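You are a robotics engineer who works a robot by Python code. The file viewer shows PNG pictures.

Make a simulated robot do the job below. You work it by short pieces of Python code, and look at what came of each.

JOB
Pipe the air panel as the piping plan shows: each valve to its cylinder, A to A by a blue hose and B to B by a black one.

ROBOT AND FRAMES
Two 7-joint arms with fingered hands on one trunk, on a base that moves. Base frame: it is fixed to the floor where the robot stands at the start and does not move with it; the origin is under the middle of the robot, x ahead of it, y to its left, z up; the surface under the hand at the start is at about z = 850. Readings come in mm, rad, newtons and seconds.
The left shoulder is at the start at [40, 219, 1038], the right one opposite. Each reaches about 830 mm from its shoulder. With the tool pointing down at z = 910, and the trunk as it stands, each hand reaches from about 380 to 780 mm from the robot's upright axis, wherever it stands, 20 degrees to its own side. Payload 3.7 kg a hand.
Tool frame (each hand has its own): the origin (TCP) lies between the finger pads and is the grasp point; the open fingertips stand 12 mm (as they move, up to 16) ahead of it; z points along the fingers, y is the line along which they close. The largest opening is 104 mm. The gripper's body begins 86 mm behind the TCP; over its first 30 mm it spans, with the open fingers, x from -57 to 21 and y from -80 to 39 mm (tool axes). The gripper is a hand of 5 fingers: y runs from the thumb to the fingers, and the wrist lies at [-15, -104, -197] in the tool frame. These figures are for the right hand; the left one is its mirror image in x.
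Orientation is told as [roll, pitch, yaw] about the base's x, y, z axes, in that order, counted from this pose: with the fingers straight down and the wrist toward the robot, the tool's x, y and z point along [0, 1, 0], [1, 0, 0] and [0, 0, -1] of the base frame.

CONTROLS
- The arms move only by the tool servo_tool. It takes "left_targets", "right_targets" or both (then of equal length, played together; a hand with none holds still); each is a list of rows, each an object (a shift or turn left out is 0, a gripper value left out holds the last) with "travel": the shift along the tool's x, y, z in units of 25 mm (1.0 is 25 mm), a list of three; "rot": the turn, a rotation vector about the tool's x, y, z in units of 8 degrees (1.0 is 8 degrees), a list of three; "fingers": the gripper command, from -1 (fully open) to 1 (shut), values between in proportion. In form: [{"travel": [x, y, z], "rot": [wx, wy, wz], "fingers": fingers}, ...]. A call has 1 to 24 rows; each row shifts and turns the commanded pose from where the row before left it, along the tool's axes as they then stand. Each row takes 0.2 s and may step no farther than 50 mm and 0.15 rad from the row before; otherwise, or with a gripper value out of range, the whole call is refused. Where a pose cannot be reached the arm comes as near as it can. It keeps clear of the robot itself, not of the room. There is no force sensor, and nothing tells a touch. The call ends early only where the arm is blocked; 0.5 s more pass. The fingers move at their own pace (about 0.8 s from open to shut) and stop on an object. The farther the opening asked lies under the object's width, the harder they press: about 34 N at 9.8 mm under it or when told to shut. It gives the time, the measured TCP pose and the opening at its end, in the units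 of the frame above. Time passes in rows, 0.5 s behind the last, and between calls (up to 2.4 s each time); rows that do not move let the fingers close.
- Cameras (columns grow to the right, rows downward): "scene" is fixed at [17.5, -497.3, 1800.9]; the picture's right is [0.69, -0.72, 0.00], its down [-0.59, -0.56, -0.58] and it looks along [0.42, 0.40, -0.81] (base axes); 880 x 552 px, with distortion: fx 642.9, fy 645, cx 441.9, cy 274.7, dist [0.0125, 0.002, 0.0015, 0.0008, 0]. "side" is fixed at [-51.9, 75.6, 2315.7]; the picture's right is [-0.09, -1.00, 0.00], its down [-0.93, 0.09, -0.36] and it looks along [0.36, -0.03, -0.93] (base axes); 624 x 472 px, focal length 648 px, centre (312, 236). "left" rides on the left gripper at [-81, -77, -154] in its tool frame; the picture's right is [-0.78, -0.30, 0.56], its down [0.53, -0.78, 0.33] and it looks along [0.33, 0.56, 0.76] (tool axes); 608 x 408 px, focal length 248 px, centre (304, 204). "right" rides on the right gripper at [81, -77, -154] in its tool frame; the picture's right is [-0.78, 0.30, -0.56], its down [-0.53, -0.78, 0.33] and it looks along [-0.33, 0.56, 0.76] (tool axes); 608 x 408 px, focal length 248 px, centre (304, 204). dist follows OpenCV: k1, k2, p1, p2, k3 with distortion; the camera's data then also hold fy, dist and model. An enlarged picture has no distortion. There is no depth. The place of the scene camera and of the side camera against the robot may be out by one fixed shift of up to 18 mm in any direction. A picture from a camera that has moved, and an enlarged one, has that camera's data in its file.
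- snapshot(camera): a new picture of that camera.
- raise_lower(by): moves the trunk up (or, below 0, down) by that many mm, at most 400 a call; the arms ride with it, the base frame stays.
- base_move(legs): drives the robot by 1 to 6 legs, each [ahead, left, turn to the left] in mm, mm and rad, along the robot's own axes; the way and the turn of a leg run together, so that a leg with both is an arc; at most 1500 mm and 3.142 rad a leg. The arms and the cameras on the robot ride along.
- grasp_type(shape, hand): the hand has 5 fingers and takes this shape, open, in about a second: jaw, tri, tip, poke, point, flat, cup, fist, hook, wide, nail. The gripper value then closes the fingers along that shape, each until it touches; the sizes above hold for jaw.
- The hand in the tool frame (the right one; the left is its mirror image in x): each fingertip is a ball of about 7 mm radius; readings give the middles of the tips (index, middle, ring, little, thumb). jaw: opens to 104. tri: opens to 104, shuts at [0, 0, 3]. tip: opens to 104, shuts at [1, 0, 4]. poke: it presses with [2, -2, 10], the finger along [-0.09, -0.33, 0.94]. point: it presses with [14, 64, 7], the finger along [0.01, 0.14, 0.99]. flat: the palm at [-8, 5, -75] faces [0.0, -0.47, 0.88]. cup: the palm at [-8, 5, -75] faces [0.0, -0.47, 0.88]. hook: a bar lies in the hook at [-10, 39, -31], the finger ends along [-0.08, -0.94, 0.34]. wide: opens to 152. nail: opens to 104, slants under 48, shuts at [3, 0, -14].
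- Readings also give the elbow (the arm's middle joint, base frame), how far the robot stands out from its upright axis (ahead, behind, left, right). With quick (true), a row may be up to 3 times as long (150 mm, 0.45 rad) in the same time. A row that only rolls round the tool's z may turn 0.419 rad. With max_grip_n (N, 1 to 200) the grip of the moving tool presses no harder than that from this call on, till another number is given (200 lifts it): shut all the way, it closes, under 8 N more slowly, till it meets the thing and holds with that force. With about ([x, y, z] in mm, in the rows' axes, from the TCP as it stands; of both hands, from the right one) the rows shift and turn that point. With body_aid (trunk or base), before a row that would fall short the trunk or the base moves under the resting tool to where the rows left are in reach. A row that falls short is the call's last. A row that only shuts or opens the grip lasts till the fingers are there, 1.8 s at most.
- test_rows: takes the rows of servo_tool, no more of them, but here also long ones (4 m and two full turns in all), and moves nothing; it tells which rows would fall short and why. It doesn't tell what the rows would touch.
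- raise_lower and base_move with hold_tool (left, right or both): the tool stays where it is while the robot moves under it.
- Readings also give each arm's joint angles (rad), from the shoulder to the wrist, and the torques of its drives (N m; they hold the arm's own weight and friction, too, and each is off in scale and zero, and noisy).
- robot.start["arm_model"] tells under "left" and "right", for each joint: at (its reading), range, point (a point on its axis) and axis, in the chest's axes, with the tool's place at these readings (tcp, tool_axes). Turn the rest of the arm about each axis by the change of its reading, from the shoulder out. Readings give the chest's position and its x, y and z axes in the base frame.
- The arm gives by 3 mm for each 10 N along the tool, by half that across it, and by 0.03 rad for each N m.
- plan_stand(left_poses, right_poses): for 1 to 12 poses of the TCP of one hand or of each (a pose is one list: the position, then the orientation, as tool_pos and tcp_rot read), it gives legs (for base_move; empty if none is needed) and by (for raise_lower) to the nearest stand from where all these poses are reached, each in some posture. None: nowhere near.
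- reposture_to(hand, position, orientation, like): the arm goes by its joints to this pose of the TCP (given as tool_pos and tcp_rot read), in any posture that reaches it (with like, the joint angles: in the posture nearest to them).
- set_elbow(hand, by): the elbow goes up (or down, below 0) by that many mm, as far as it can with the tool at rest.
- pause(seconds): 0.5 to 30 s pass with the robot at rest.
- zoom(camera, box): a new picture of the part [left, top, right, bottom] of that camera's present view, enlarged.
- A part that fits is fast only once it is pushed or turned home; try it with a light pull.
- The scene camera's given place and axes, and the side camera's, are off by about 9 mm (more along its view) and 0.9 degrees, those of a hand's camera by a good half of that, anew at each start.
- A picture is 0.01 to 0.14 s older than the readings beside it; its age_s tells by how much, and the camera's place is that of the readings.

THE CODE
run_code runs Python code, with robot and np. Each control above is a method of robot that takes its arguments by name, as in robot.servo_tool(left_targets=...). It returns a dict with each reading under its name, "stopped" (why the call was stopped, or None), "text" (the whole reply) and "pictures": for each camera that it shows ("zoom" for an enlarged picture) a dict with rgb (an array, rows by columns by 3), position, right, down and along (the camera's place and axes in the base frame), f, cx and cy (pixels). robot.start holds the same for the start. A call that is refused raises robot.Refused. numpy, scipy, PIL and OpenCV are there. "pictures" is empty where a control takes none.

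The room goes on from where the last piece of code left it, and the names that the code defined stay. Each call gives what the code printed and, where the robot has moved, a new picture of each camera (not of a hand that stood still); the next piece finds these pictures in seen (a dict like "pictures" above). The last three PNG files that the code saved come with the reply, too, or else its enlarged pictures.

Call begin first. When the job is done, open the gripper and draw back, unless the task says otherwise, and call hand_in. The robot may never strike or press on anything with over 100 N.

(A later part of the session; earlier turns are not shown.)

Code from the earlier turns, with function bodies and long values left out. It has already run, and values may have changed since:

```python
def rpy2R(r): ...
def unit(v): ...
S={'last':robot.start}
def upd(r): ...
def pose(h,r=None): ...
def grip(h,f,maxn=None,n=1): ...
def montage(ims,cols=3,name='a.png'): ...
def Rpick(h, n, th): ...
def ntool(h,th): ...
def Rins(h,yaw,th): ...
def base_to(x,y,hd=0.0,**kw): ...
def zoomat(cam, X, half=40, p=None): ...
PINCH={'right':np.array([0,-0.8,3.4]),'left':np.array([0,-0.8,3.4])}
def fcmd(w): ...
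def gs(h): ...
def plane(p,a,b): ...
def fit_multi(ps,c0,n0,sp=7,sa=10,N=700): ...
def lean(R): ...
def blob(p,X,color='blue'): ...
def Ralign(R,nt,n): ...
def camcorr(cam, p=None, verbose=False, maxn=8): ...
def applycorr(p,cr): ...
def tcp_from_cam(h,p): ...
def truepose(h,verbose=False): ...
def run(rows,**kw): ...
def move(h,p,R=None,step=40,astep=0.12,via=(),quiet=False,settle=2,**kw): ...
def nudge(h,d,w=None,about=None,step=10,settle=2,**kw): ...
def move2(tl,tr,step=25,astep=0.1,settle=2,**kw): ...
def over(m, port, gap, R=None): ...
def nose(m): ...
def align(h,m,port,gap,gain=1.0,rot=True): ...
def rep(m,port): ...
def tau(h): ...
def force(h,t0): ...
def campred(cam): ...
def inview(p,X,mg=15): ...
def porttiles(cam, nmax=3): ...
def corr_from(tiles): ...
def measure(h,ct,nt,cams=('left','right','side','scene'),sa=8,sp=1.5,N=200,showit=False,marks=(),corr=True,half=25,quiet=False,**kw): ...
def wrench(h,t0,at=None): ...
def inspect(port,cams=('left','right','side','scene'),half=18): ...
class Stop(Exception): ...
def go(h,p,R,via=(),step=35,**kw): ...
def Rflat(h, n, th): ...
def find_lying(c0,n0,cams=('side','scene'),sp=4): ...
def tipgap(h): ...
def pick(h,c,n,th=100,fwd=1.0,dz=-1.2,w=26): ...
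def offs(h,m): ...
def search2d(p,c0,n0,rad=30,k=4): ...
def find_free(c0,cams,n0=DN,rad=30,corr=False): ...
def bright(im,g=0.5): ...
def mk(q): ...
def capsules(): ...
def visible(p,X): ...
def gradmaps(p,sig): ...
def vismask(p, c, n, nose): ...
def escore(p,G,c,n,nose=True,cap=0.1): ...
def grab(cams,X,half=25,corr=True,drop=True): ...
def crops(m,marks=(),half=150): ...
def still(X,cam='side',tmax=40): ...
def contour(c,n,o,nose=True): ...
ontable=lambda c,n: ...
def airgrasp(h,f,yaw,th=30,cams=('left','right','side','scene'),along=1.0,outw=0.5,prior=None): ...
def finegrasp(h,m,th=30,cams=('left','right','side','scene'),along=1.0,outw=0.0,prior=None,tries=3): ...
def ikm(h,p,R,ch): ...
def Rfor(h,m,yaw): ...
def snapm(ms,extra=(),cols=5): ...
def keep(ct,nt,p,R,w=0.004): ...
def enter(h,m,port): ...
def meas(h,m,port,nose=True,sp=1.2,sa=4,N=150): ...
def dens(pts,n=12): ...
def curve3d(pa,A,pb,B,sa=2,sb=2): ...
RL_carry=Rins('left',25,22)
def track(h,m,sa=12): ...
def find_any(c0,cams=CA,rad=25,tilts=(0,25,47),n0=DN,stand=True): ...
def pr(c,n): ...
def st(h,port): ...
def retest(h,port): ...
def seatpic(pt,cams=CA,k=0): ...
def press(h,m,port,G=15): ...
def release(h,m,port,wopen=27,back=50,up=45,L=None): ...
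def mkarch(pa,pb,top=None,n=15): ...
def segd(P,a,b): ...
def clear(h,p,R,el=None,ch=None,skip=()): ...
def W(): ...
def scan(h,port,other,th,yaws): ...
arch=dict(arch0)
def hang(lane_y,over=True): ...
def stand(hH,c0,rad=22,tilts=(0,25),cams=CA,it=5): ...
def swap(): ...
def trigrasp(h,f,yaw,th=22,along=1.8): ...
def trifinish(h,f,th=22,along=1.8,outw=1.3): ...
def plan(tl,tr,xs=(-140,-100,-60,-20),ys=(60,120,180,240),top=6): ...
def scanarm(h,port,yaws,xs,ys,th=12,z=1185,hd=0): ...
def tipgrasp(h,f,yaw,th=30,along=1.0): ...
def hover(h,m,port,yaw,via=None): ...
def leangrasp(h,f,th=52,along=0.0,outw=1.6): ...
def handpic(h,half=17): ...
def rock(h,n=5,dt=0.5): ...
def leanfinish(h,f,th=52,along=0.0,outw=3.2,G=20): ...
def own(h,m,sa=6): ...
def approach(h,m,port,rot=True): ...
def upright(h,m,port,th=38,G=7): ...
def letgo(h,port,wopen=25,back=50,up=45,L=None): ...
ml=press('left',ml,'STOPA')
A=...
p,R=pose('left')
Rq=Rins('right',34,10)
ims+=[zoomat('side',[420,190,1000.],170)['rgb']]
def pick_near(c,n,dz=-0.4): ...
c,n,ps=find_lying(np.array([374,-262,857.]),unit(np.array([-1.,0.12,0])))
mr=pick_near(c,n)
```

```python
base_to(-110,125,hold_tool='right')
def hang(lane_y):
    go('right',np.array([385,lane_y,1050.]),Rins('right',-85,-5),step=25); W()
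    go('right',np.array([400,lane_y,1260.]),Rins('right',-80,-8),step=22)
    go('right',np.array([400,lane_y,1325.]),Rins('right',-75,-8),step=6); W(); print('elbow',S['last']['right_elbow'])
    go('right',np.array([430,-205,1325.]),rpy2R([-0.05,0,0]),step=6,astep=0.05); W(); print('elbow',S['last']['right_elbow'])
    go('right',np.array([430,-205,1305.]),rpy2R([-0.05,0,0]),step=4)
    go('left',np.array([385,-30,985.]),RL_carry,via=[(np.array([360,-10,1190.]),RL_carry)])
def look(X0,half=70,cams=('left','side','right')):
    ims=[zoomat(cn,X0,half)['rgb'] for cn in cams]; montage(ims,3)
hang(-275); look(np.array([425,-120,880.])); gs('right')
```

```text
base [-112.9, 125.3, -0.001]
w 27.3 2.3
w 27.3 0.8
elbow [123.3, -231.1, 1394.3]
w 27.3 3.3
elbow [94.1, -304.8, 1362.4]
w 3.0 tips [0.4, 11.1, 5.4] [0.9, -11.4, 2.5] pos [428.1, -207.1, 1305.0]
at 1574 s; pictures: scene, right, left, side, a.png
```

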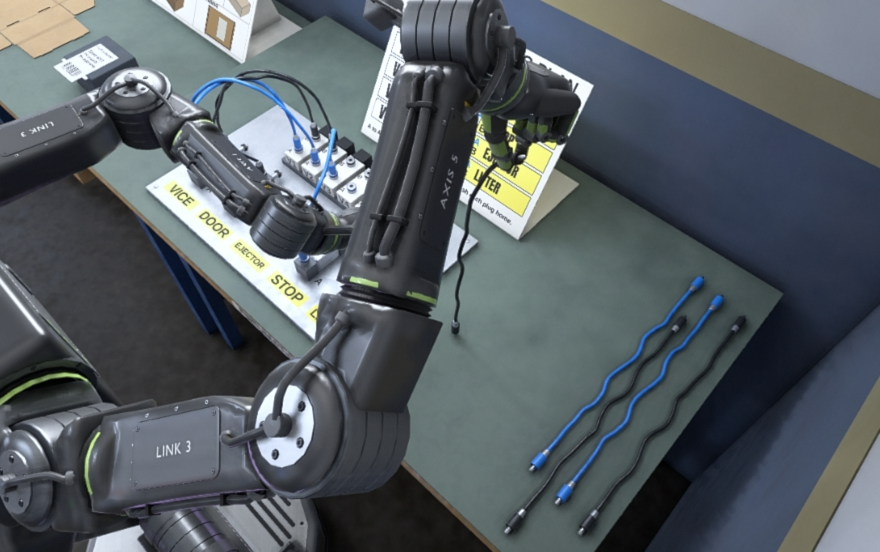

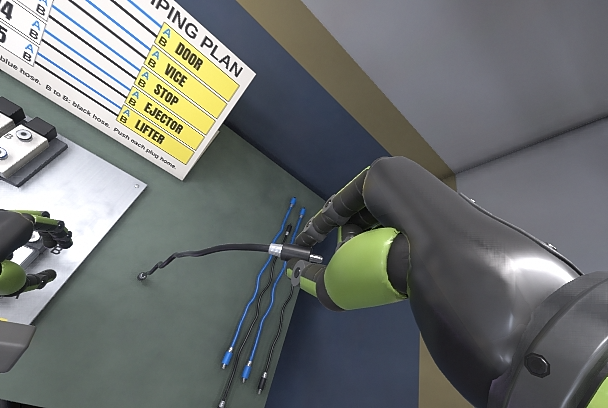

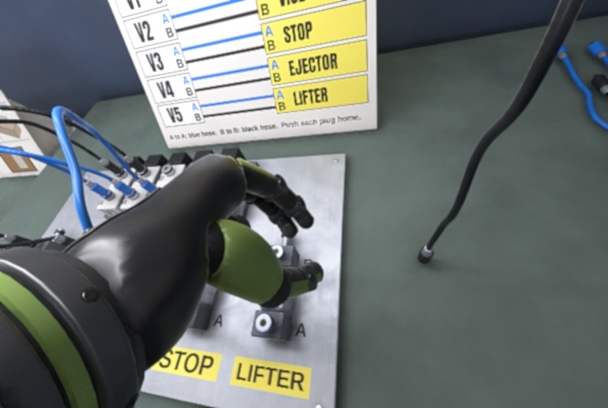

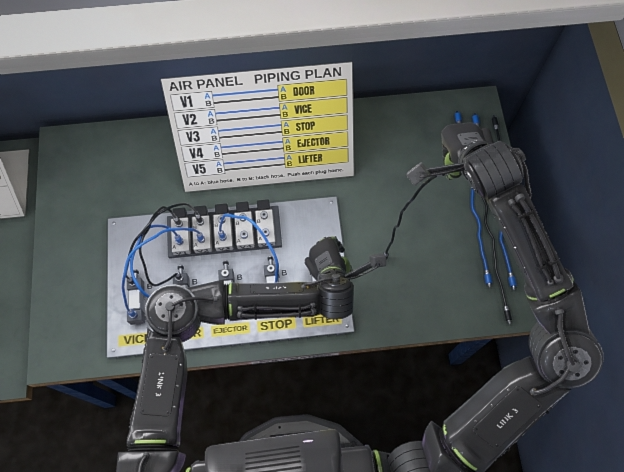

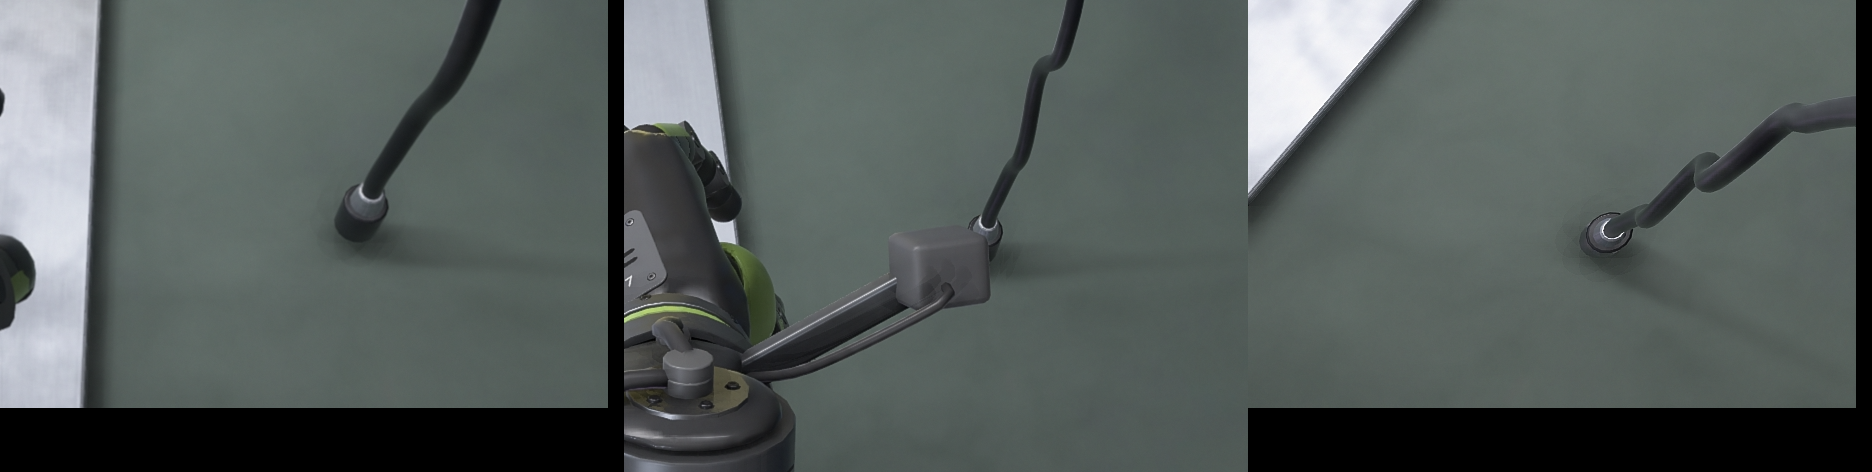

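```python
grip('left',fcmd(32),maxn=30)
go('left',np.array([390,-95,930.]),RL_carry,step=15)
f=stand('right',np.array([425,-140,872.]),rad=20); snapm([f])
ml=trigrasp('left',f,yaw=25,along=1.2); snapm([ml],S['pre'],cols=4)
```

```text
free plug [ 422.9 -143.7  870.7] [-0.014 -0.006 -1.   ] 0.34 tilt 1 nose z 850.7
left hand would fall short: row 1, 2 (row 1: joint 2 at its end (1 is at the shoulder); short by 8.0 mm and 0.0 rad; no clear posture reaches the last pose from here; it does with the base 0.0 mm ahead and -100.0 to the left; it does with the tool turned by [-0.244, -0.105, 0.0] rad about the base axes; with body_aid the robot looks for a place from which the rows are in reach)
Traceback (most recent call last):
  File "code186", line 4, in <module>
    ml=trigrasp('left',f,yaw=25,along=1.2); snapm([ml],S['pre'],cols=4)
  File "code156", line 14, in trigrasp
    pp=f['c']-R@tg; go(h,pp,R,via=[(pp+lean(R)*20+[0,0,8],R)],step=12)
                    ~~^^^^^^^^^^^^^^^^^^^^^^^^^^^^^^^^^^^^^^^^^^^^^^^^
  File "code59", line 5, in go
    if not ok: print(t.split('\n')[0]); raise Stop('reach '+h)
                                        ^^^^^^^^^^^^^^^^^^^^^^
Stop: reach left
at 1584 s; pictures: scene, left, side, a.png
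```

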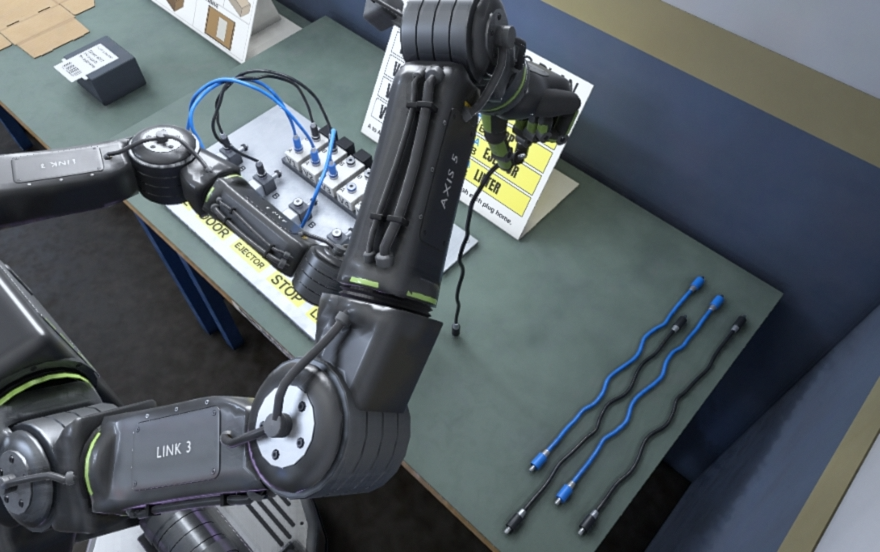

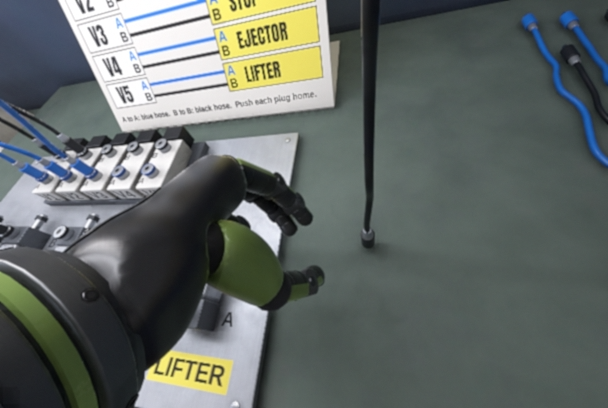

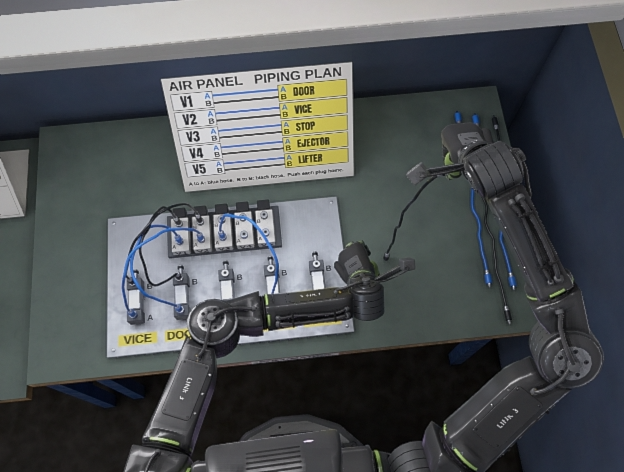

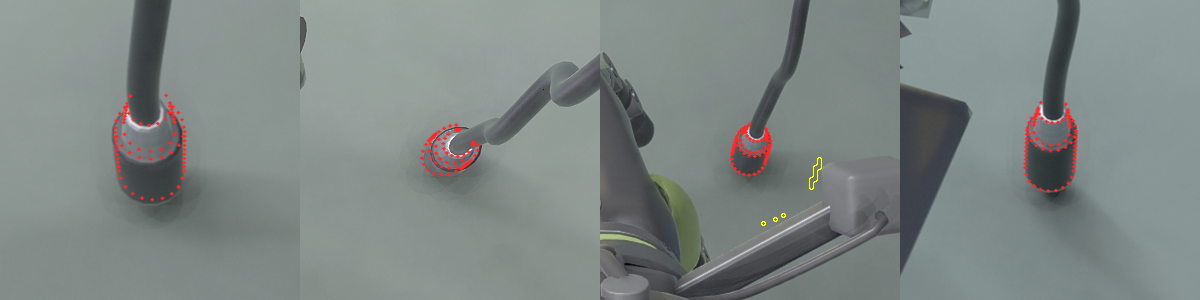

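```python
import inspect
print(pose('left'),pose('right'))
print(f)
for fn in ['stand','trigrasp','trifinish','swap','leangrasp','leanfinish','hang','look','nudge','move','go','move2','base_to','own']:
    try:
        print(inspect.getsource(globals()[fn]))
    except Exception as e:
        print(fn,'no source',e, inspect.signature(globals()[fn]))
```

```text
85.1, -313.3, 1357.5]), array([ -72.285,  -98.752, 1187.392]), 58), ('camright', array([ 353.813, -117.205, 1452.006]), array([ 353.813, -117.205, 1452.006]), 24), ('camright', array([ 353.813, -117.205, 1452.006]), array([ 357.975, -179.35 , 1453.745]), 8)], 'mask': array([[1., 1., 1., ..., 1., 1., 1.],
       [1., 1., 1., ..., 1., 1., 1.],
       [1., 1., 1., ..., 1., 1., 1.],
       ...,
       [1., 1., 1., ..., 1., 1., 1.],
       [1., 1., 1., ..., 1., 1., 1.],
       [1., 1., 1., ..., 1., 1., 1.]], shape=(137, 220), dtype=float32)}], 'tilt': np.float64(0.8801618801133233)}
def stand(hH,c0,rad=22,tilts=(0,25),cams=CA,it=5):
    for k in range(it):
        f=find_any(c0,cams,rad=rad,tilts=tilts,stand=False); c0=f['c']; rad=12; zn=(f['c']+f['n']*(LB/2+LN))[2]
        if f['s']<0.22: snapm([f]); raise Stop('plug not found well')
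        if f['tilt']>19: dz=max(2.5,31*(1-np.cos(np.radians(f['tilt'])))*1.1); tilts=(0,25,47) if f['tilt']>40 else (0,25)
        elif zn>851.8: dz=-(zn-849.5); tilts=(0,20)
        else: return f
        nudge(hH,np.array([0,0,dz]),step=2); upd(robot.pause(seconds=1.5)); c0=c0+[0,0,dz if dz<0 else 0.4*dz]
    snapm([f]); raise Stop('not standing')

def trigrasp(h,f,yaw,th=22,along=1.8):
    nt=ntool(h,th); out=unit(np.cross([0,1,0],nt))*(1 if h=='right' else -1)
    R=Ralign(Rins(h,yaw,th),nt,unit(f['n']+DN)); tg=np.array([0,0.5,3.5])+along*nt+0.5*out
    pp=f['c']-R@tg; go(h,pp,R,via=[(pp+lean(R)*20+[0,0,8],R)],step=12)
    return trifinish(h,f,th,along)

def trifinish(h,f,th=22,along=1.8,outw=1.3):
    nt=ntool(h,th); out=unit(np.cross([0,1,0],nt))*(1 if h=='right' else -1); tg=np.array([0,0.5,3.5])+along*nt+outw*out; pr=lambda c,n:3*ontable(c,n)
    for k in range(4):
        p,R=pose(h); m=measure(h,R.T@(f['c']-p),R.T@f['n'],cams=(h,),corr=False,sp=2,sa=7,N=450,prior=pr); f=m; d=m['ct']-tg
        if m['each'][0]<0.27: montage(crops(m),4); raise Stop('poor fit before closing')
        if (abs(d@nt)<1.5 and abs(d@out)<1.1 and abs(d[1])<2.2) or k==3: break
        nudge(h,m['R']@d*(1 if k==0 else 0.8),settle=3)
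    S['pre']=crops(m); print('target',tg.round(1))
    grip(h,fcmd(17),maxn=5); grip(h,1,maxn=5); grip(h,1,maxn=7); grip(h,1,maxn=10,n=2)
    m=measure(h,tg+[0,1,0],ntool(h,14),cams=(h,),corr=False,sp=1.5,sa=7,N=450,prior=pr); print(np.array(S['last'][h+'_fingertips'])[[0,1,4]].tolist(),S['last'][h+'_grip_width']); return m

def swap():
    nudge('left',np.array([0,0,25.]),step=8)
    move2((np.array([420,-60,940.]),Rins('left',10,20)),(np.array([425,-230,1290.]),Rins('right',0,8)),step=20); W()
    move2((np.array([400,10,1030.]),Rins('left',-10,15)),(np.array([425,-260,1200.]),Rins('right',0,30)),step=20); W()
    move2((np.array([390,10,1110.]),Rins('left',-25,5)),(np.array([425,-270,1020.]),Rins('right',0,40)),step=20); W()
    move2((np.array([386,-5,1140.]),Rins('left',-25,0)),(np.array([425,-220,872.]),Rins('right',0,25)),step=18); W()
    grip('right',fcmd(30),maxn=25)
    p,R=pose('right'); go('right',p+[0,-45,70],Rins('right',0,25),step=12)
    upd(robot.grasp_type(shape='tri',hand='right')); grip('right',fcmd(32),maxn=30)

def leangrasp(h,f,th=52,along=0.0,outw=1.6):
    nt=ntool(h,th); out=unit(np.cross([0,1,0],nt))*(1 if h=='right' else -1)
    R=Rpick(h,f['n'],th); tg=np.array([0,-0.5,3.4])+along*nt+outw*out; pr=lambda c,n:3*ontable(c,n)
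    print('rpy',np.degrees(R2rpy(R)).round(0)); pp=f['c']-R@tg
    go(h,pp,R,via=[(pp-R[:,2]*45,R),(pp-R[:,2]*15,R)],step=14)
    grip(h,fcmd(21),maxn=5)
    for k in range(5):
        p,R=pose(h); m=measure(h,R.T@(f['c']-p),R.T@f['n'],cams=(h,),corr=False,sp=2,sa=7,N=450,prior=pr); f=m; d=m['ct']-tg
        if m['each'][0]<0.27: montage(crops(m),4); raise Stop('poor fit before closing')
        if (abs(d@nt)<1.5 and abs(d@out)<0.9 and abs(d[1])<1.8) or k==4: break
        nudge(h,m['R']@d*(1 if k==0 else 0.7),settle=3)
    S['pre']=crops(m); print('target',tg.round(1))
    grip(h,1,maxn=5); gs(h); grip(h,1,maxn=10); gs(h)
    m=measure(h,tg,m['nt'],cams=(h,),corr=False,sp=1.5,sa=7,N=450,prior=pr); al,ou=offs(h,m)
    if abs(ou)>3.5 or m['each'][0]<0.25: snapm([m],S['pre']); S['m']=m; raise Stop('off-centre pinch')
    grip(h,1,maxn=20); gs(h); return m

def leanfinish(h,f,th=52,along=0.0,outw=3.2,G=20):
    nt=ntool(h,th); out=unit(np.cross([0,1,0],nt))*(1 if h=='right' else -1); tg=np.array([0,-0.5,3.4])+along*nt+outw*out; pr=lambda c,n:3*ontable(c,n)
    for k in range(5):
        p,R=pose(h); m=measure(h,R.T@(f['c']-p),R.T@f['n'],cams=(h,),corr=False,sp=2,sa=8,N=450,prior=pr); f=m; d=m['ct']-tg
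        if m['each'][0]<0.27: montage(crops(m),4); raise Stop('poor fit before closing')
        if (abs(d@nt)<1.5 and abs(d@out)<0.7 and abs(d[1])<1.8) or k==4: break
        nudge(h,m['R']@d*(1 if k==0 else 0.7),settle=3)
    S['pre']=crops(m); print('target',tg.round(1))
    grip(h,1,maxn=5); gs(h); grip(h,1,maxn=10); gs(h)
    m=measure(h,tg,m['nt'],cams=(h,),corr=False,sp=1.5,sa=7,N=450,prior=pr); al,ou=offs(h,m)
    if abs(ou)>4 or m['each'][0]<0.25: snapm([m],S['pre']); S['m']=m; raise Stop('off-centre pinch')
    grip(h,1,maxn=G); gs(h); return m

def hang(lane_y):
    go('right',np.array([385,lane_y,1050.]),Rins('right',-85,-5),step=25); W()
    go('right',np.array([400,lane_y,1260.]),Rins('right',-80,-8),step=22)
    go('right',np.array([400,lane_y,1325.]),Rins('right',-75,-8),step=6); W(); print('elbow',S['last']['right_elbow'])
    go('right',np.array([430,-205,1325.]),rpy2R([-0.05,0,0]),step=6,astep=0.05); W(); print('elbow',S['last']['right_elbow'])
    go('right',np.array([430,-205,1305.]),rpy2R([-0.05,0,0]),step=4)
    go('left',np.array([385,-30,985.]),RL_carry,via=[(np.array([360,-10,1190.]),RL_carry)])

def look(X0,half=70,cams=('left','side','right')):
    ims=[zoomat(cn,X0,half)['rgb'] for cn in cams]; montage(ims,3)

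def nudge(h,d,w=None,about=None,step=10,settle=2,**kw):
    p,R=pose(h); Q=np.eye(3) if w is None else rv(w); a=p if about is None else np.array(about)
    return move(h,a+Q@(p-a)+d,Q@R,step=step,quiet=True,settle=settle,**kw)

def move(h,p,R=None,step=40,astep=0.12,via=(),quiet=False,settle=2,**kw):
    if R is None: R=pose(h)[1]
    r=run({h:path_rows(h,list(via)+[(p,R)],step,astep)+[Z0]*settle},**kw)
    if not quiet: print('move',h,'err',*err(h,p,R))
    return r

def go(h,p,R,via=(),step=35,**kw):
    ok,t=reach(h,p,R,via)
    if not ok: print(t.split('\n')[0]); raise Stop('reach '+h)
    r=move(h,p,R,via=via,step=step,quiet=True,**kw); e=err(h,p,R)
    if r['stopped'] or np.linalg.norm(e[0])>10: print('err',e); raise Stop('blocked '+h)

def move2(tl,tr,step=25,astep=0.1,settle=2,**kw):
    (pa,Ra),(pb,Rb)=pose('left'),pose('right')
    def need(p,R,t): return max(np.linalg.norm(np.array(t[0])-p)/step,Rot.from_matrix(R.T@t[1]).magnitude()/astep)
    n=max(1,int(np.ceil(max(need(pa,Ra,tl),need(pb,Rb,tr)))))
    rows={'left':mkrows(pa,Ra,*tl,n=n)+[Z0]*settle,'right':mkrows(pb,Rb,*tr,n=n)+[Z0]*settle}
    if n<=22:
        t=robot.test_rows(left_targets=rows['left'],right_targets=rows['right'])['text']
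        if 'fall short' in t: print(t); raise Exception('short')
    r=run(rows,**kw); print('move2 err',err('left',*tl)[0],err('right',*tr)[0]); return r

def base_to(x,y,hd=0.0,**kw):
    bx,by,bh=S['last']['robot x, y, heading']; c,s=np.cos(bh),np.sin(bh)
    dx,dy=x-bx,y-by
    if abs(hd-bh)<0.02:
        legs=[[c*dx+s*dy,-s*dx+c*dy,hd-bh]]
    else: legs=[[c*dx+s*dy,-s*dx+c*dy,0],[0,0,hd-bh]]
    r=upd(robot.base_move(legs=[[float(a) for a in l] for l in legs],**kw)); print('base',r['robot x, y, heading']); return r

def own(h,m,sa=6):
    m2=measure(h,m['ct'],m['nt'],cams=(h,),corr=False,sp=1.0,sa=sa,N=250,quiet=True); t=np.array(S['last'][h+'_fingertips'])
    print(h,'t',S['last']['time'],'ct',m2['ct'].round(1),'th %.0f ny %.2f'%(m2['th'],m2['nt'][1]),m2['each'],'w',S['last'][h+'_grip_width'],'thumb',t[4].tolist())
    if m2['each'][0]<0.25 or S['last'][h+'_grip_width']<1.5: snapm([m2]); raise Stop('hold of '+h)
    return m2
at 1584 s; pictures: none, as the robot has not moved
```

```python
print(pose('left')[0],pose('right')[0], f['c'], f['n'])
```

```text
[388.7 -94.7 931.7] [ 428.3 -206.9 1305.1] [ 422.943 -143.704  870.713] [-0.014 -0.006 -1.   ]
at 1584 s; pictures: none, as the robot has not moved
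```

```python
from PIL import Image
for i,cn in enumerate(['scene','side']):
    r=robot.snapshot(camera=cn); Image.fromarray(r['pictures'][cn]['rgb']).save(f's{i}.png')
```

```text
at 1587 s; pictures: s0.png, s1.png
```

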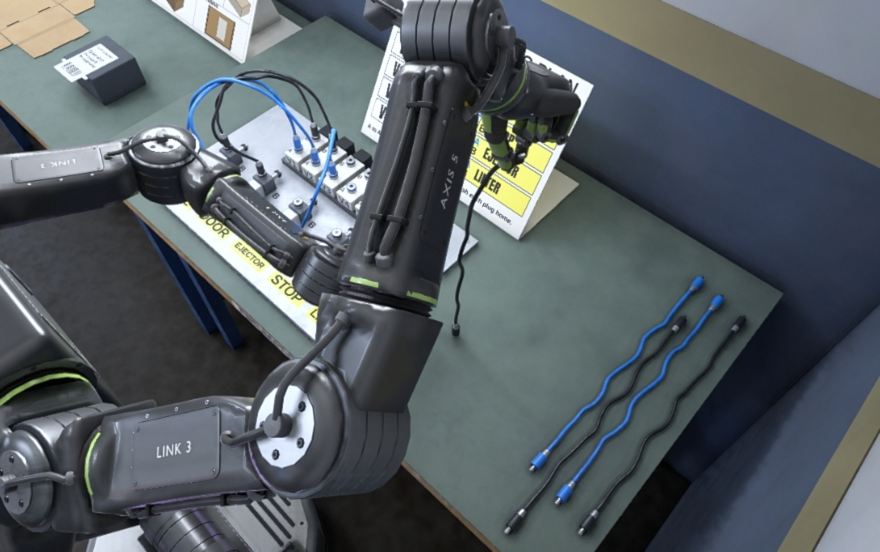

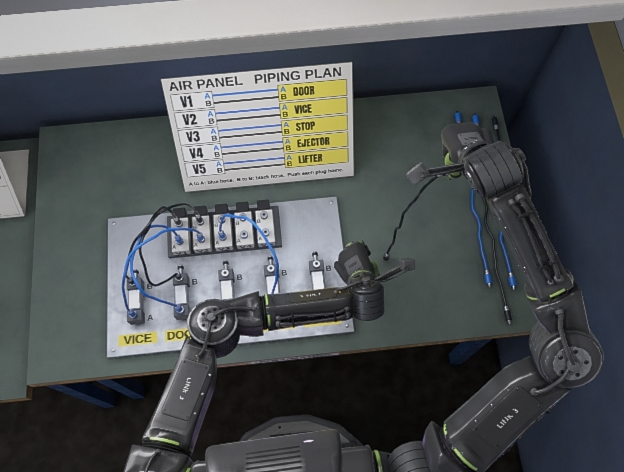

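```python
go('left',np.array([390,-62,932.]),pose('left')[1],step=12)
nudge('right',np.array([0,0,12.]),step=4)
nudge('right',np.array([0,40,0.]),step=3); upd(robot.pause(seconds=4))
nudge('right',np.array([0,0,-11.]),step=2); upd(robot.pause(seconds=2))
print(pose('right')[0],S['last']['right_grip_width'])
look(np.array([423,-104,871.]))
```

```text
[ 428.8 -164.5 1306.4] 3.0
at 1607 s; pictures: scene, right, left, side, a.png
```

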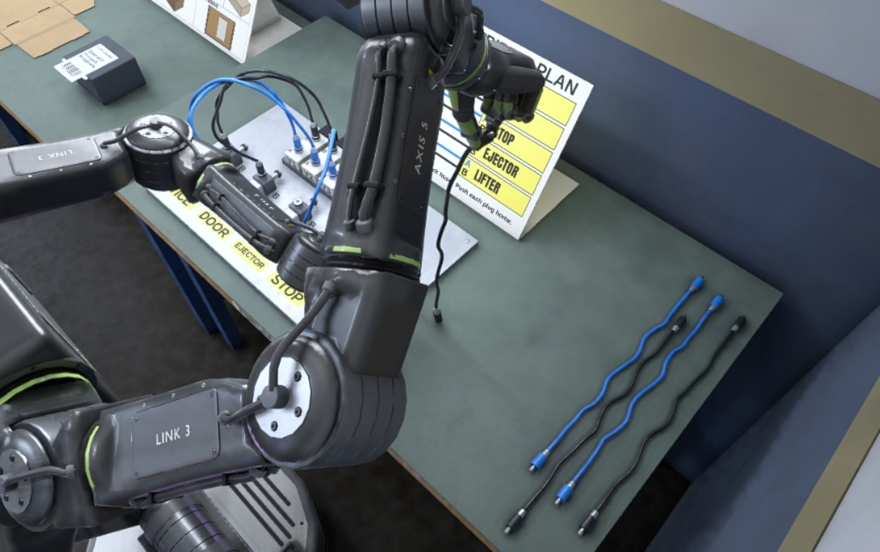

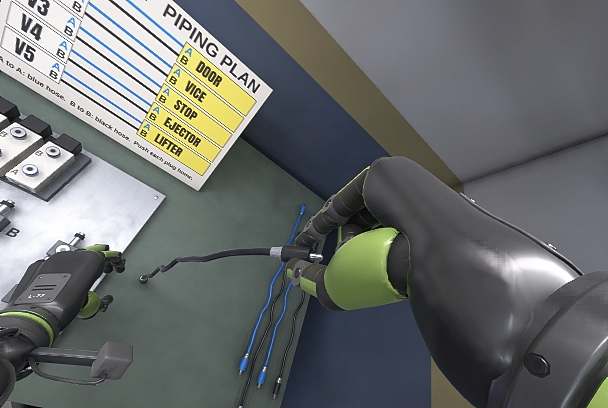

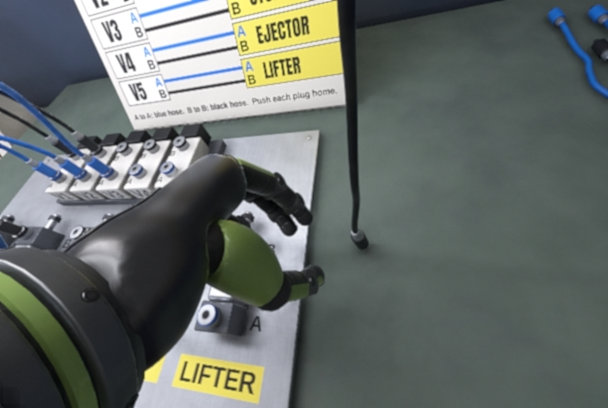

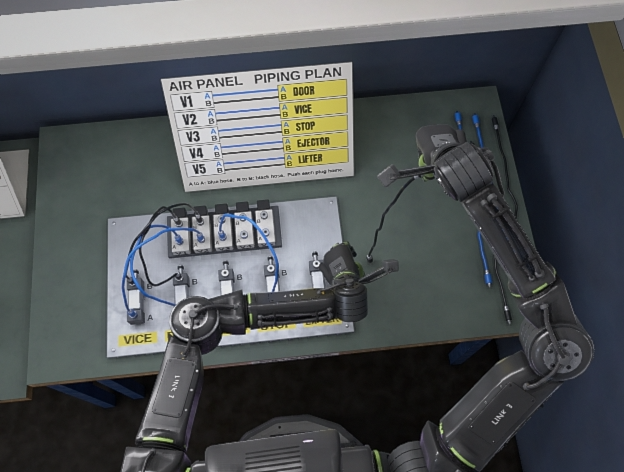

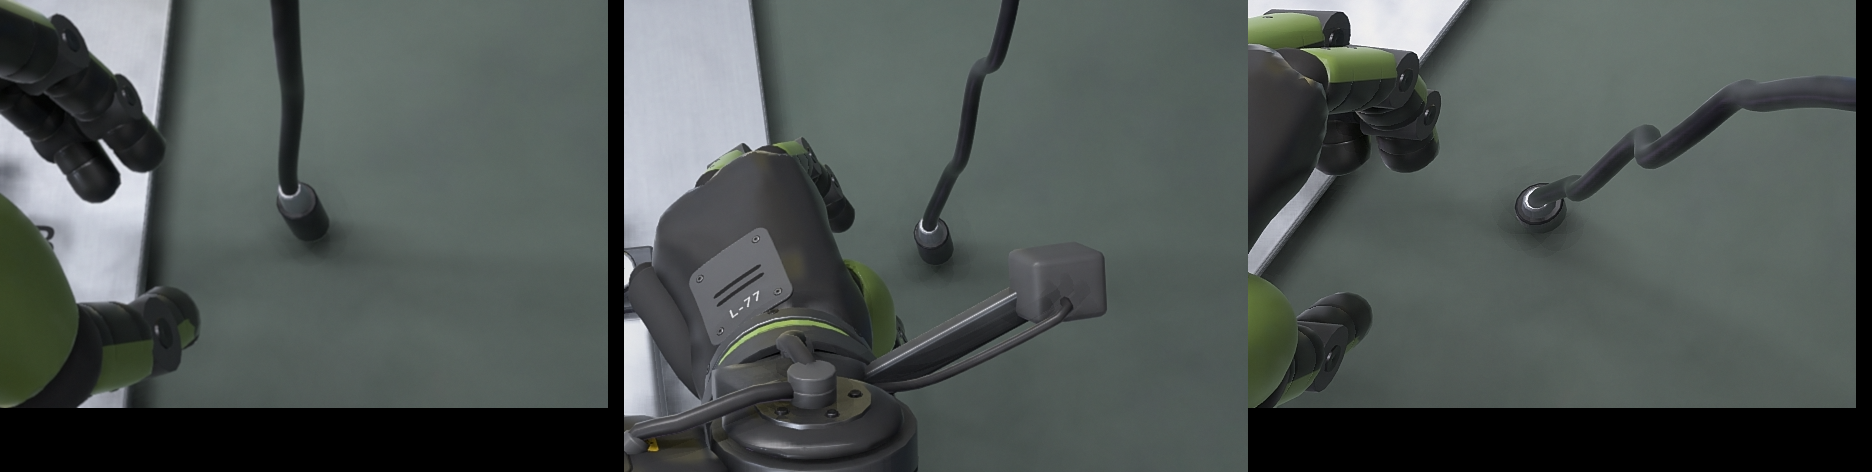

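```python
f=stand('right',np.array([423,-100,871.]))
ml=trigrasp('left',f,yaw=25,along=1.2)
montage(S['pre']+crops(ml),4)
```

```text
free plug [ 421.5 -103.2  867.5] [ 0.005 -0.173 -0.985] 0.29 tilt 10 nose z 847.8
t 1608.8 c [ 422.1 -102.3  869.1] n [-0.051 -0.266 -0.963] s [0.39] np [0] ct [-0.4 -4.4  4.9] th 13.7 ny -0.13
t 1612.0 c [ 421.5 -102.4  869. ] n [-0.02  -0.264 -0.964] s [0.38] np [0] ct [-0.3  1.5  3.5] th 13.2 ny -0.10
target [-0.8  0.5  5.1]
t 1618.7 c [ 421.4 -102.6  869.2] n [ 0.135 -0.173 -0.976] s [0.28] np [0] ct [-0.5  1.2  3.4] th 14.2 ny 0.08
[[-8.2, 7.9, 3.5], [8.5, 8.8, 3.7], [1.6, -10.9, 2.1]] 6.2
at 1619 s; pictures: scene, left, side, a.png
```

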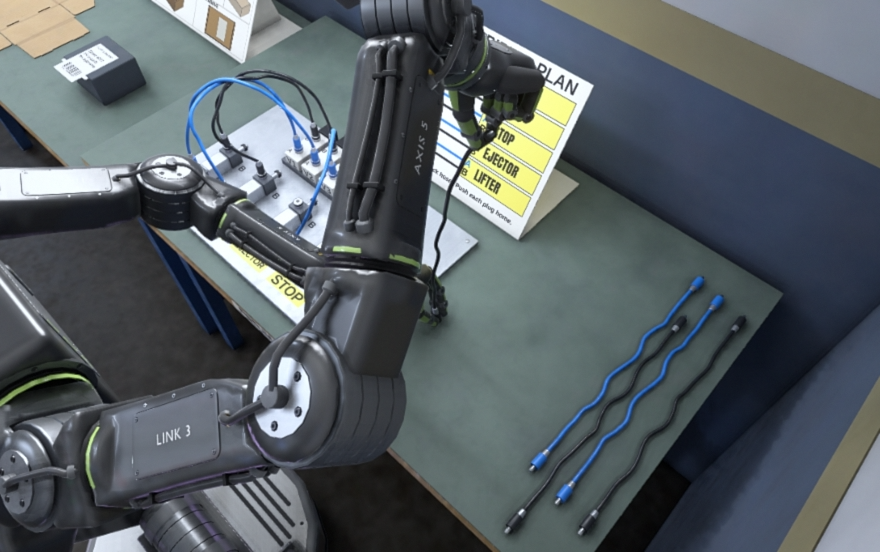

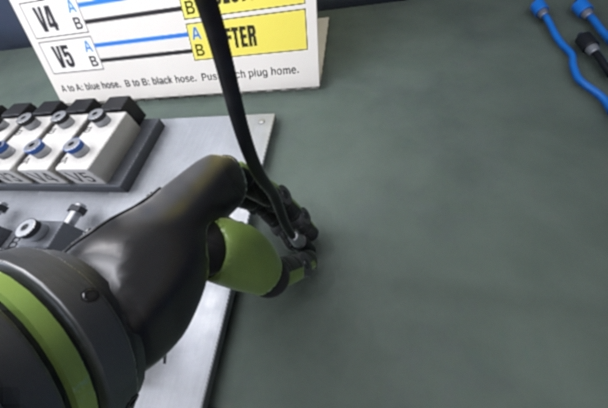

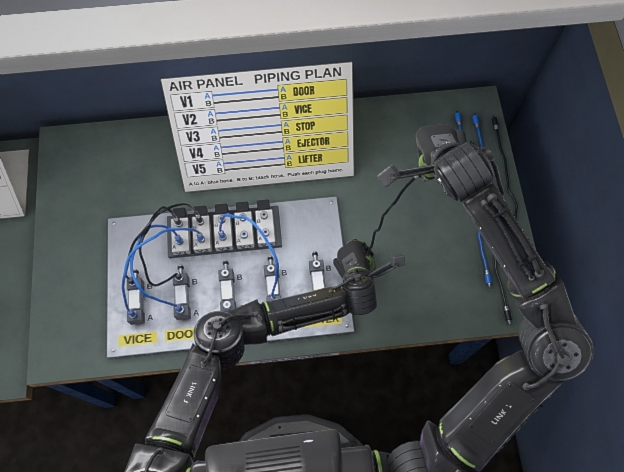

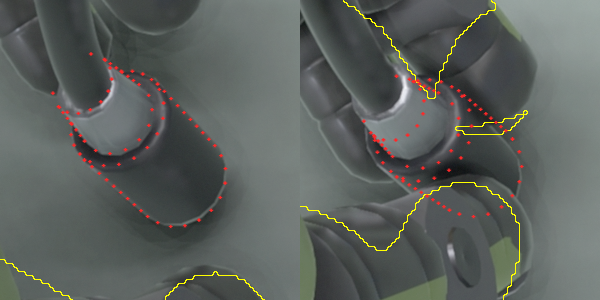

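```python
def swap():
    nudge('left',np.array([0,0,25.]),step=8)
    move2((np.array([420,-60,940.]),Rins('left',10,20)),(np.array([425,-230,1290.]),Rins('right',0,8)),step=20); W()
    move2((np.array([400,10,1030.]),Rins('left',-10,15)),(np.array([425,-260,1200.]),Rins('right',0,30)),step=20); W()
    move2((np.array([390,10,1110.]),Rins('left',-25,5)),(np.array([425,-270,1020.]),Rins('right',0,40)),step=20); W()
    move2((np.array([386,-5,1140.]),Rins('left',-25,0)),(np.array([425,-220,872.]),Rins('right',0,25)),step=18); W()
    grip('right',fcmd(30),maxn=25)
    p,R=pose('right'); go('right',p+[0,-45,70],Rins('right',0,25),step=12)
swap()
ml=own('left',ml)
go('left',np.array([400,10,1168.]),Rins('left',-25,0),step=6)
go('right',np.array([420,-230,940.]),Rins('right',0,20),step=15)
look(np.array([420,-162,868.]),cams=('right','side','scene'))
```

```text
move2 err [2.4 1.3 0.1] [-1.5 -1.6  1.4]
w 5.9 2.8
move2 err [ 0.5  0.  -1.1] [ 1.   1.6 -0.5]
w 5.8 2.8
move2 err [-0.1  0.7 -1.6] [0.7 1.2 1.6]
w 4.6 2.8
move2 err [-0.5 -2.1  1.4] [ 1.4 -1.2  0.2]
w 4.5 2.8
left t 1633.0 ct [-0.4  0.8  3.6] th 10 ny -0.20 [0.4] w 4.5 thumb [0.1, -10.8, 3.2]
at 1636 s; pictures: scene, right, left, side
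```

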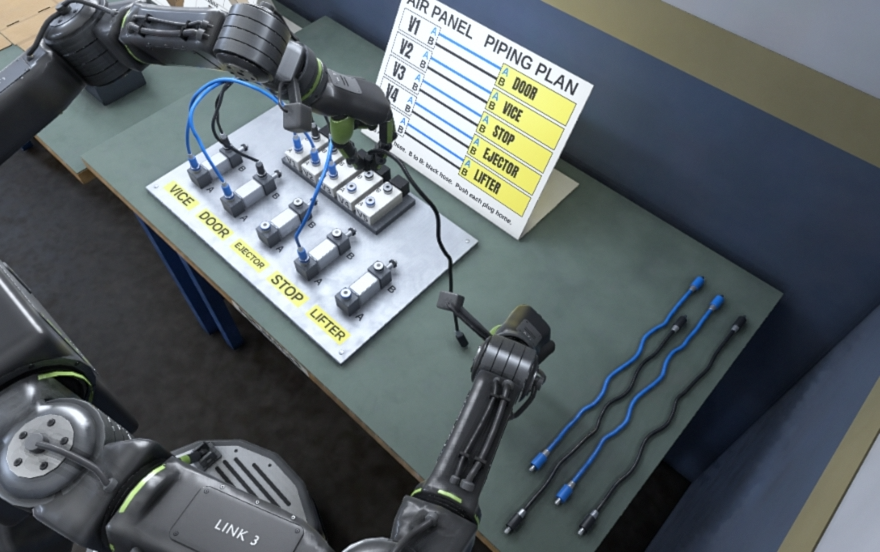

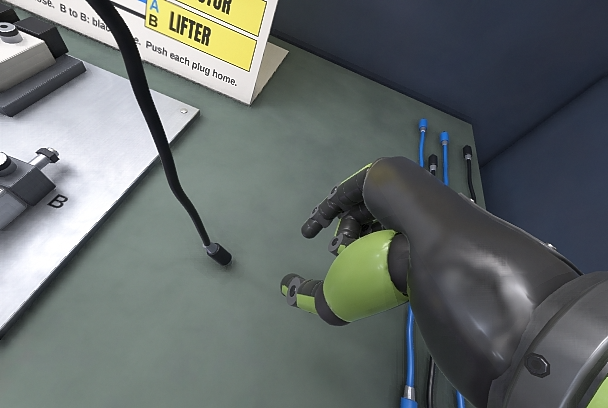

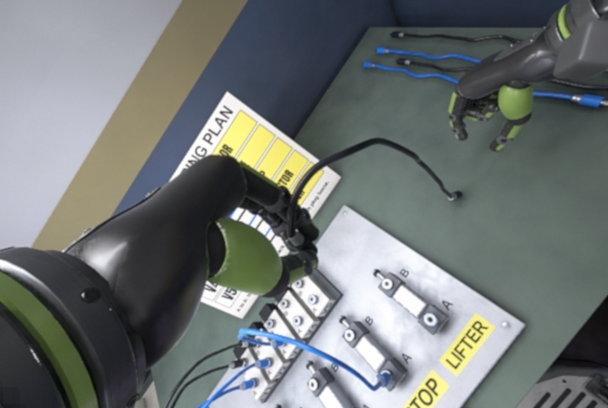

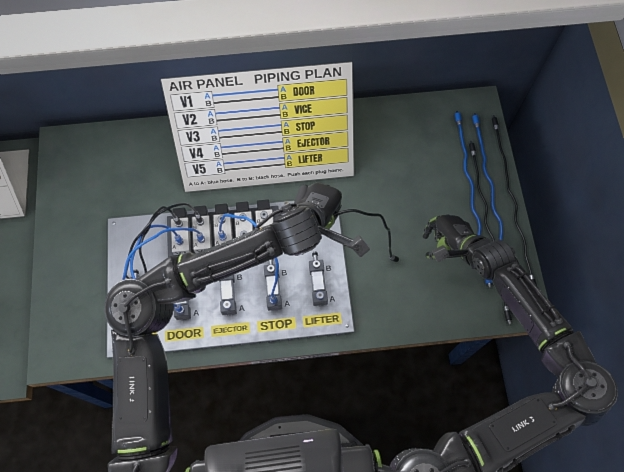

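```python
f=find_any(np.array([412,-150,868.]),rad=18,tilts=(33,))
snapm([f])
```

```text
free plug [ 417.7 -161.2  867.3] [ 0.032 -0.564 -0.825] 0.36 tilt 34 nose z 850.8
at 1636 s; pictures: a.png
```

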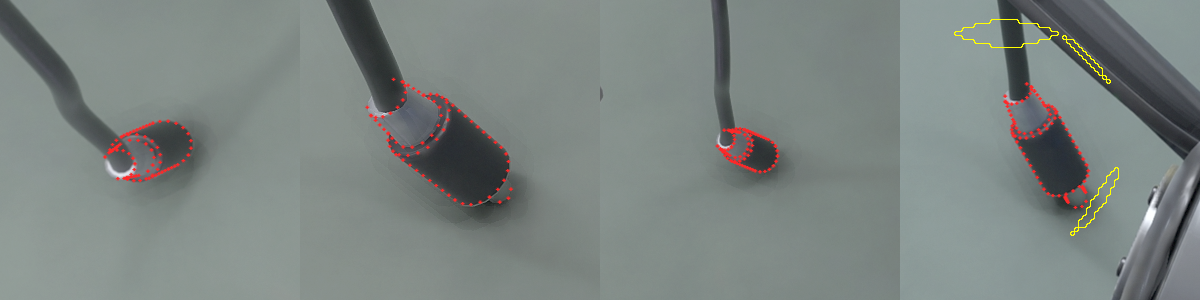

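```python
mr=leangrasp('right',f,outw=3.2)
montage(S['pre']+crops(mr),4)
```

```text
rpy [18.  0.  3.]
t 1639.7 c [ 416.3 -160.9  866.2] n [ 0.04  -0.569 -0.821] s [0.32] np [0] ct [ 2.8 -0.2  5.4] th 52.2 ny 0.01
target [ 2.  -0.5  5.9]
w 6.4 tips [0.7, 9.7, 3.7] [0.0, -13.4, 2.9] pos [417.5, -165.4, 870.3]
w 7.2 tips [1.7, 10.0, 3.5] [0.2, -12.2, 3.3] pos [417.6, -165.3, 870.3]
t 1641.7 c [ 415.9 -162.9  867.6] n [ 0.029 -0.427 -0.904] s [0.35] np [0] ct [ 1.3 -0.8  3.4] th 42.8 ny 0.01
   plug vs pinch: along -0.2 outward 0.2 gap 22.3 w 7.2
w 5.1 tips [1.3, 10.7, 3.8] [0.2, -12.2, 3.3] pos [417.6, -165.3, 870.3]
at 1642 s; pictures: scene, right, side, a.png
```

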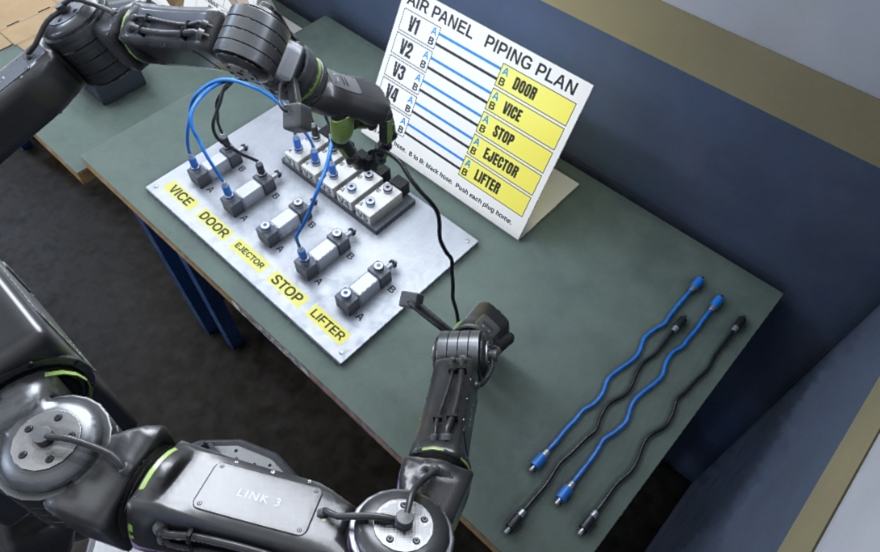

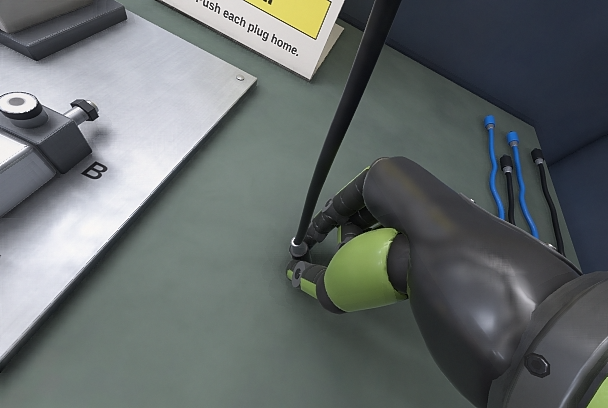

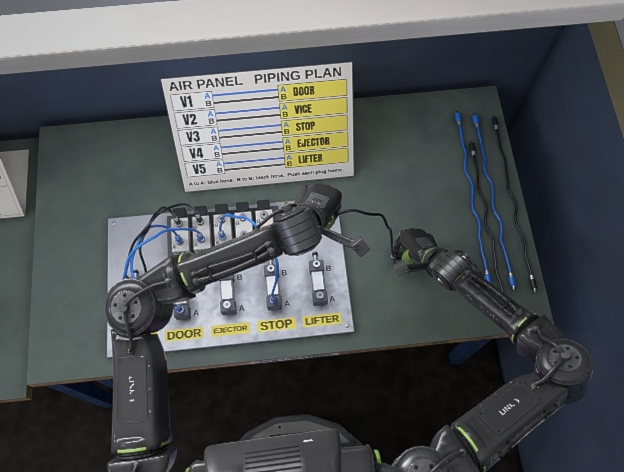

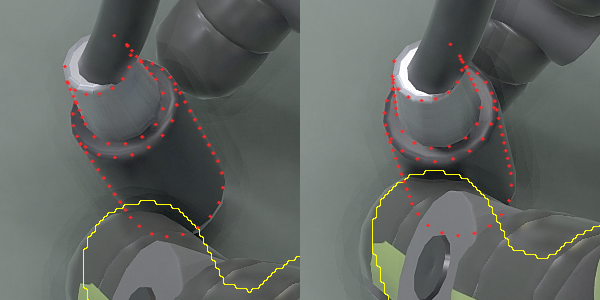

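```python
rock('right')
mr=track('right',mr,sa=6); snapm([mr])
```

```text
diff [10.1, 6.9, 6.7, 2.3] thumb x [np.float64(0.2), np.float64(0.2), np.float64(0.2), np.float64(0.2), np.float64(0.2)] w [np.float64(5.2), np.float64(5.2), np.float64(5.2), np.float64(5.6), np.float64(5.6)]
t 1645.2 c [ 416.  -162.4  868. ] n [-0.035 -0.413 -0.91 ] s [0.32, 0.2] np [0, 0] ct [ 1.8 -0.7  3.1] th 41.7 ny -0.06
   plug vs pinch: along -1.2 outward 0.5 gap 21.9 w 5.6
at 1645 s; pictures: scene, side, a.png
```

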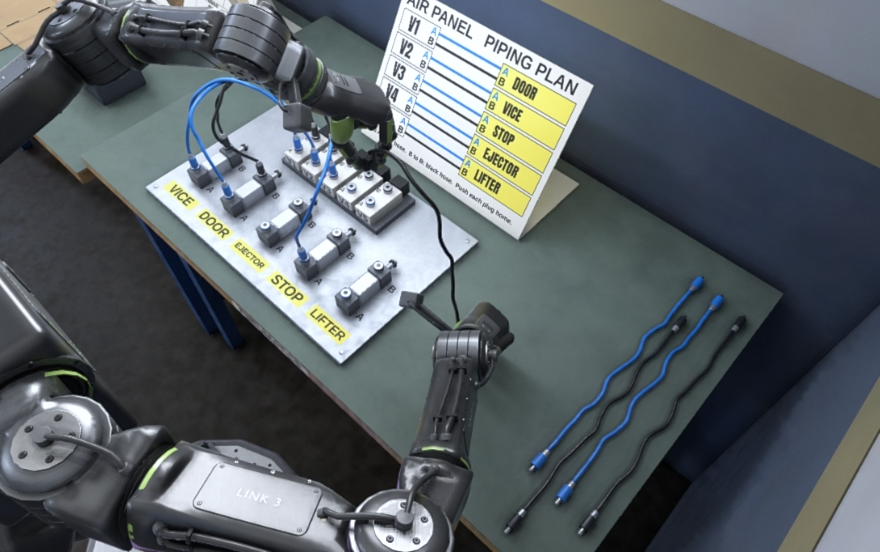

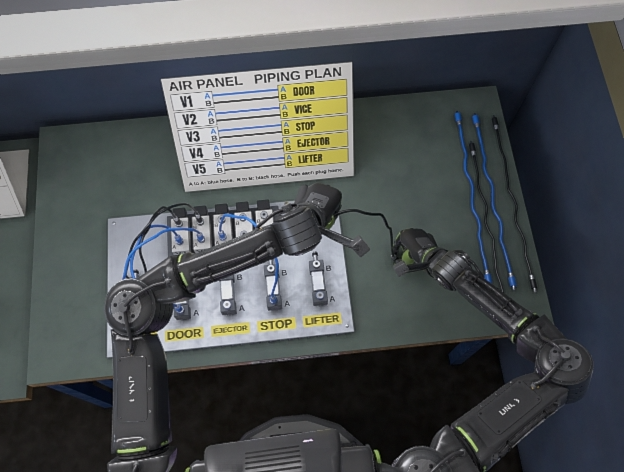

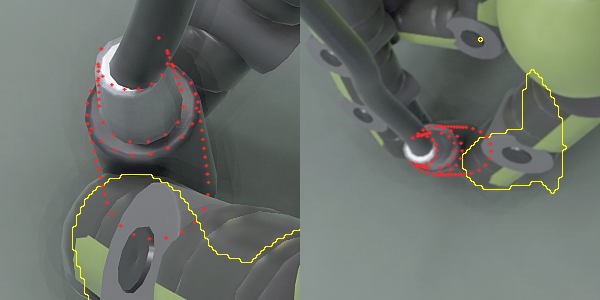

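```python
grip('right',fcmd(21),maxn=5); upd(robot.pause(seconds=1))
f2=dict(c=np.array([416.3,-161,866.5]),n=unit(np.array([0.03,-0.54,-0.83])))
mr=leanfinish('right',f2,outw=4.4,G=18)
rock('right',4)
montage(S['pre']+crops(mr),4)
```

```text
t 1647.5 c [ 417.  -157.9  865.9] n [-0.01  -0.607 -0.795] s [0.37] np [0] ct [5.4 0.6 6.5] th 54.7 ny -0.04
t 1648.3 c [ 418.6 -158.3  865.8] n [-0.011 -0.608 -0.794] s [0.36] np [0] ct [2.4 0.2 7.9] th 54.7 ny -0.05
target [ 2.7 -0.5  6.9]
w 8.0 tips [1.2, 7.6, 4.5] [1.0, -12.0, 2.5] pos [418.6, -164.4, 873.0]
w 5.4 tips [2.0, 2.5, 2.7] [-0.2, -7.0, 2.3] pos [418.7, -164.4, 873.0]
t 1650.3 c [ 418.6 -159.4  866.5] n [ 0.101 -0.547 -0.831] s [0.15] np [0] ct [1.6 0.2 6.9] th 50.9 ny 0.07
   plug vs pinch: along 2.4 outward 3.8 gap 9.8 w 5.4
Traceback (most recent call last):
  File "code196", line 3, in <module>
    mr=leanfinish('right',f2,outw=4.4,G=18)
  File "code172", line 11, in leanfinish
    if abs(ou)>4 or m['each'][0]<0.25: snapm([m],S['pre']); S['m']=m; raise Stop('off-centre pinch')
                                                                      ^^^^^^^^^^^^^^^^^^^^^^^^^^^^^^
Stop: off-centre pinch
at 1651 s; pictures: scene, right, side, a.png
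```

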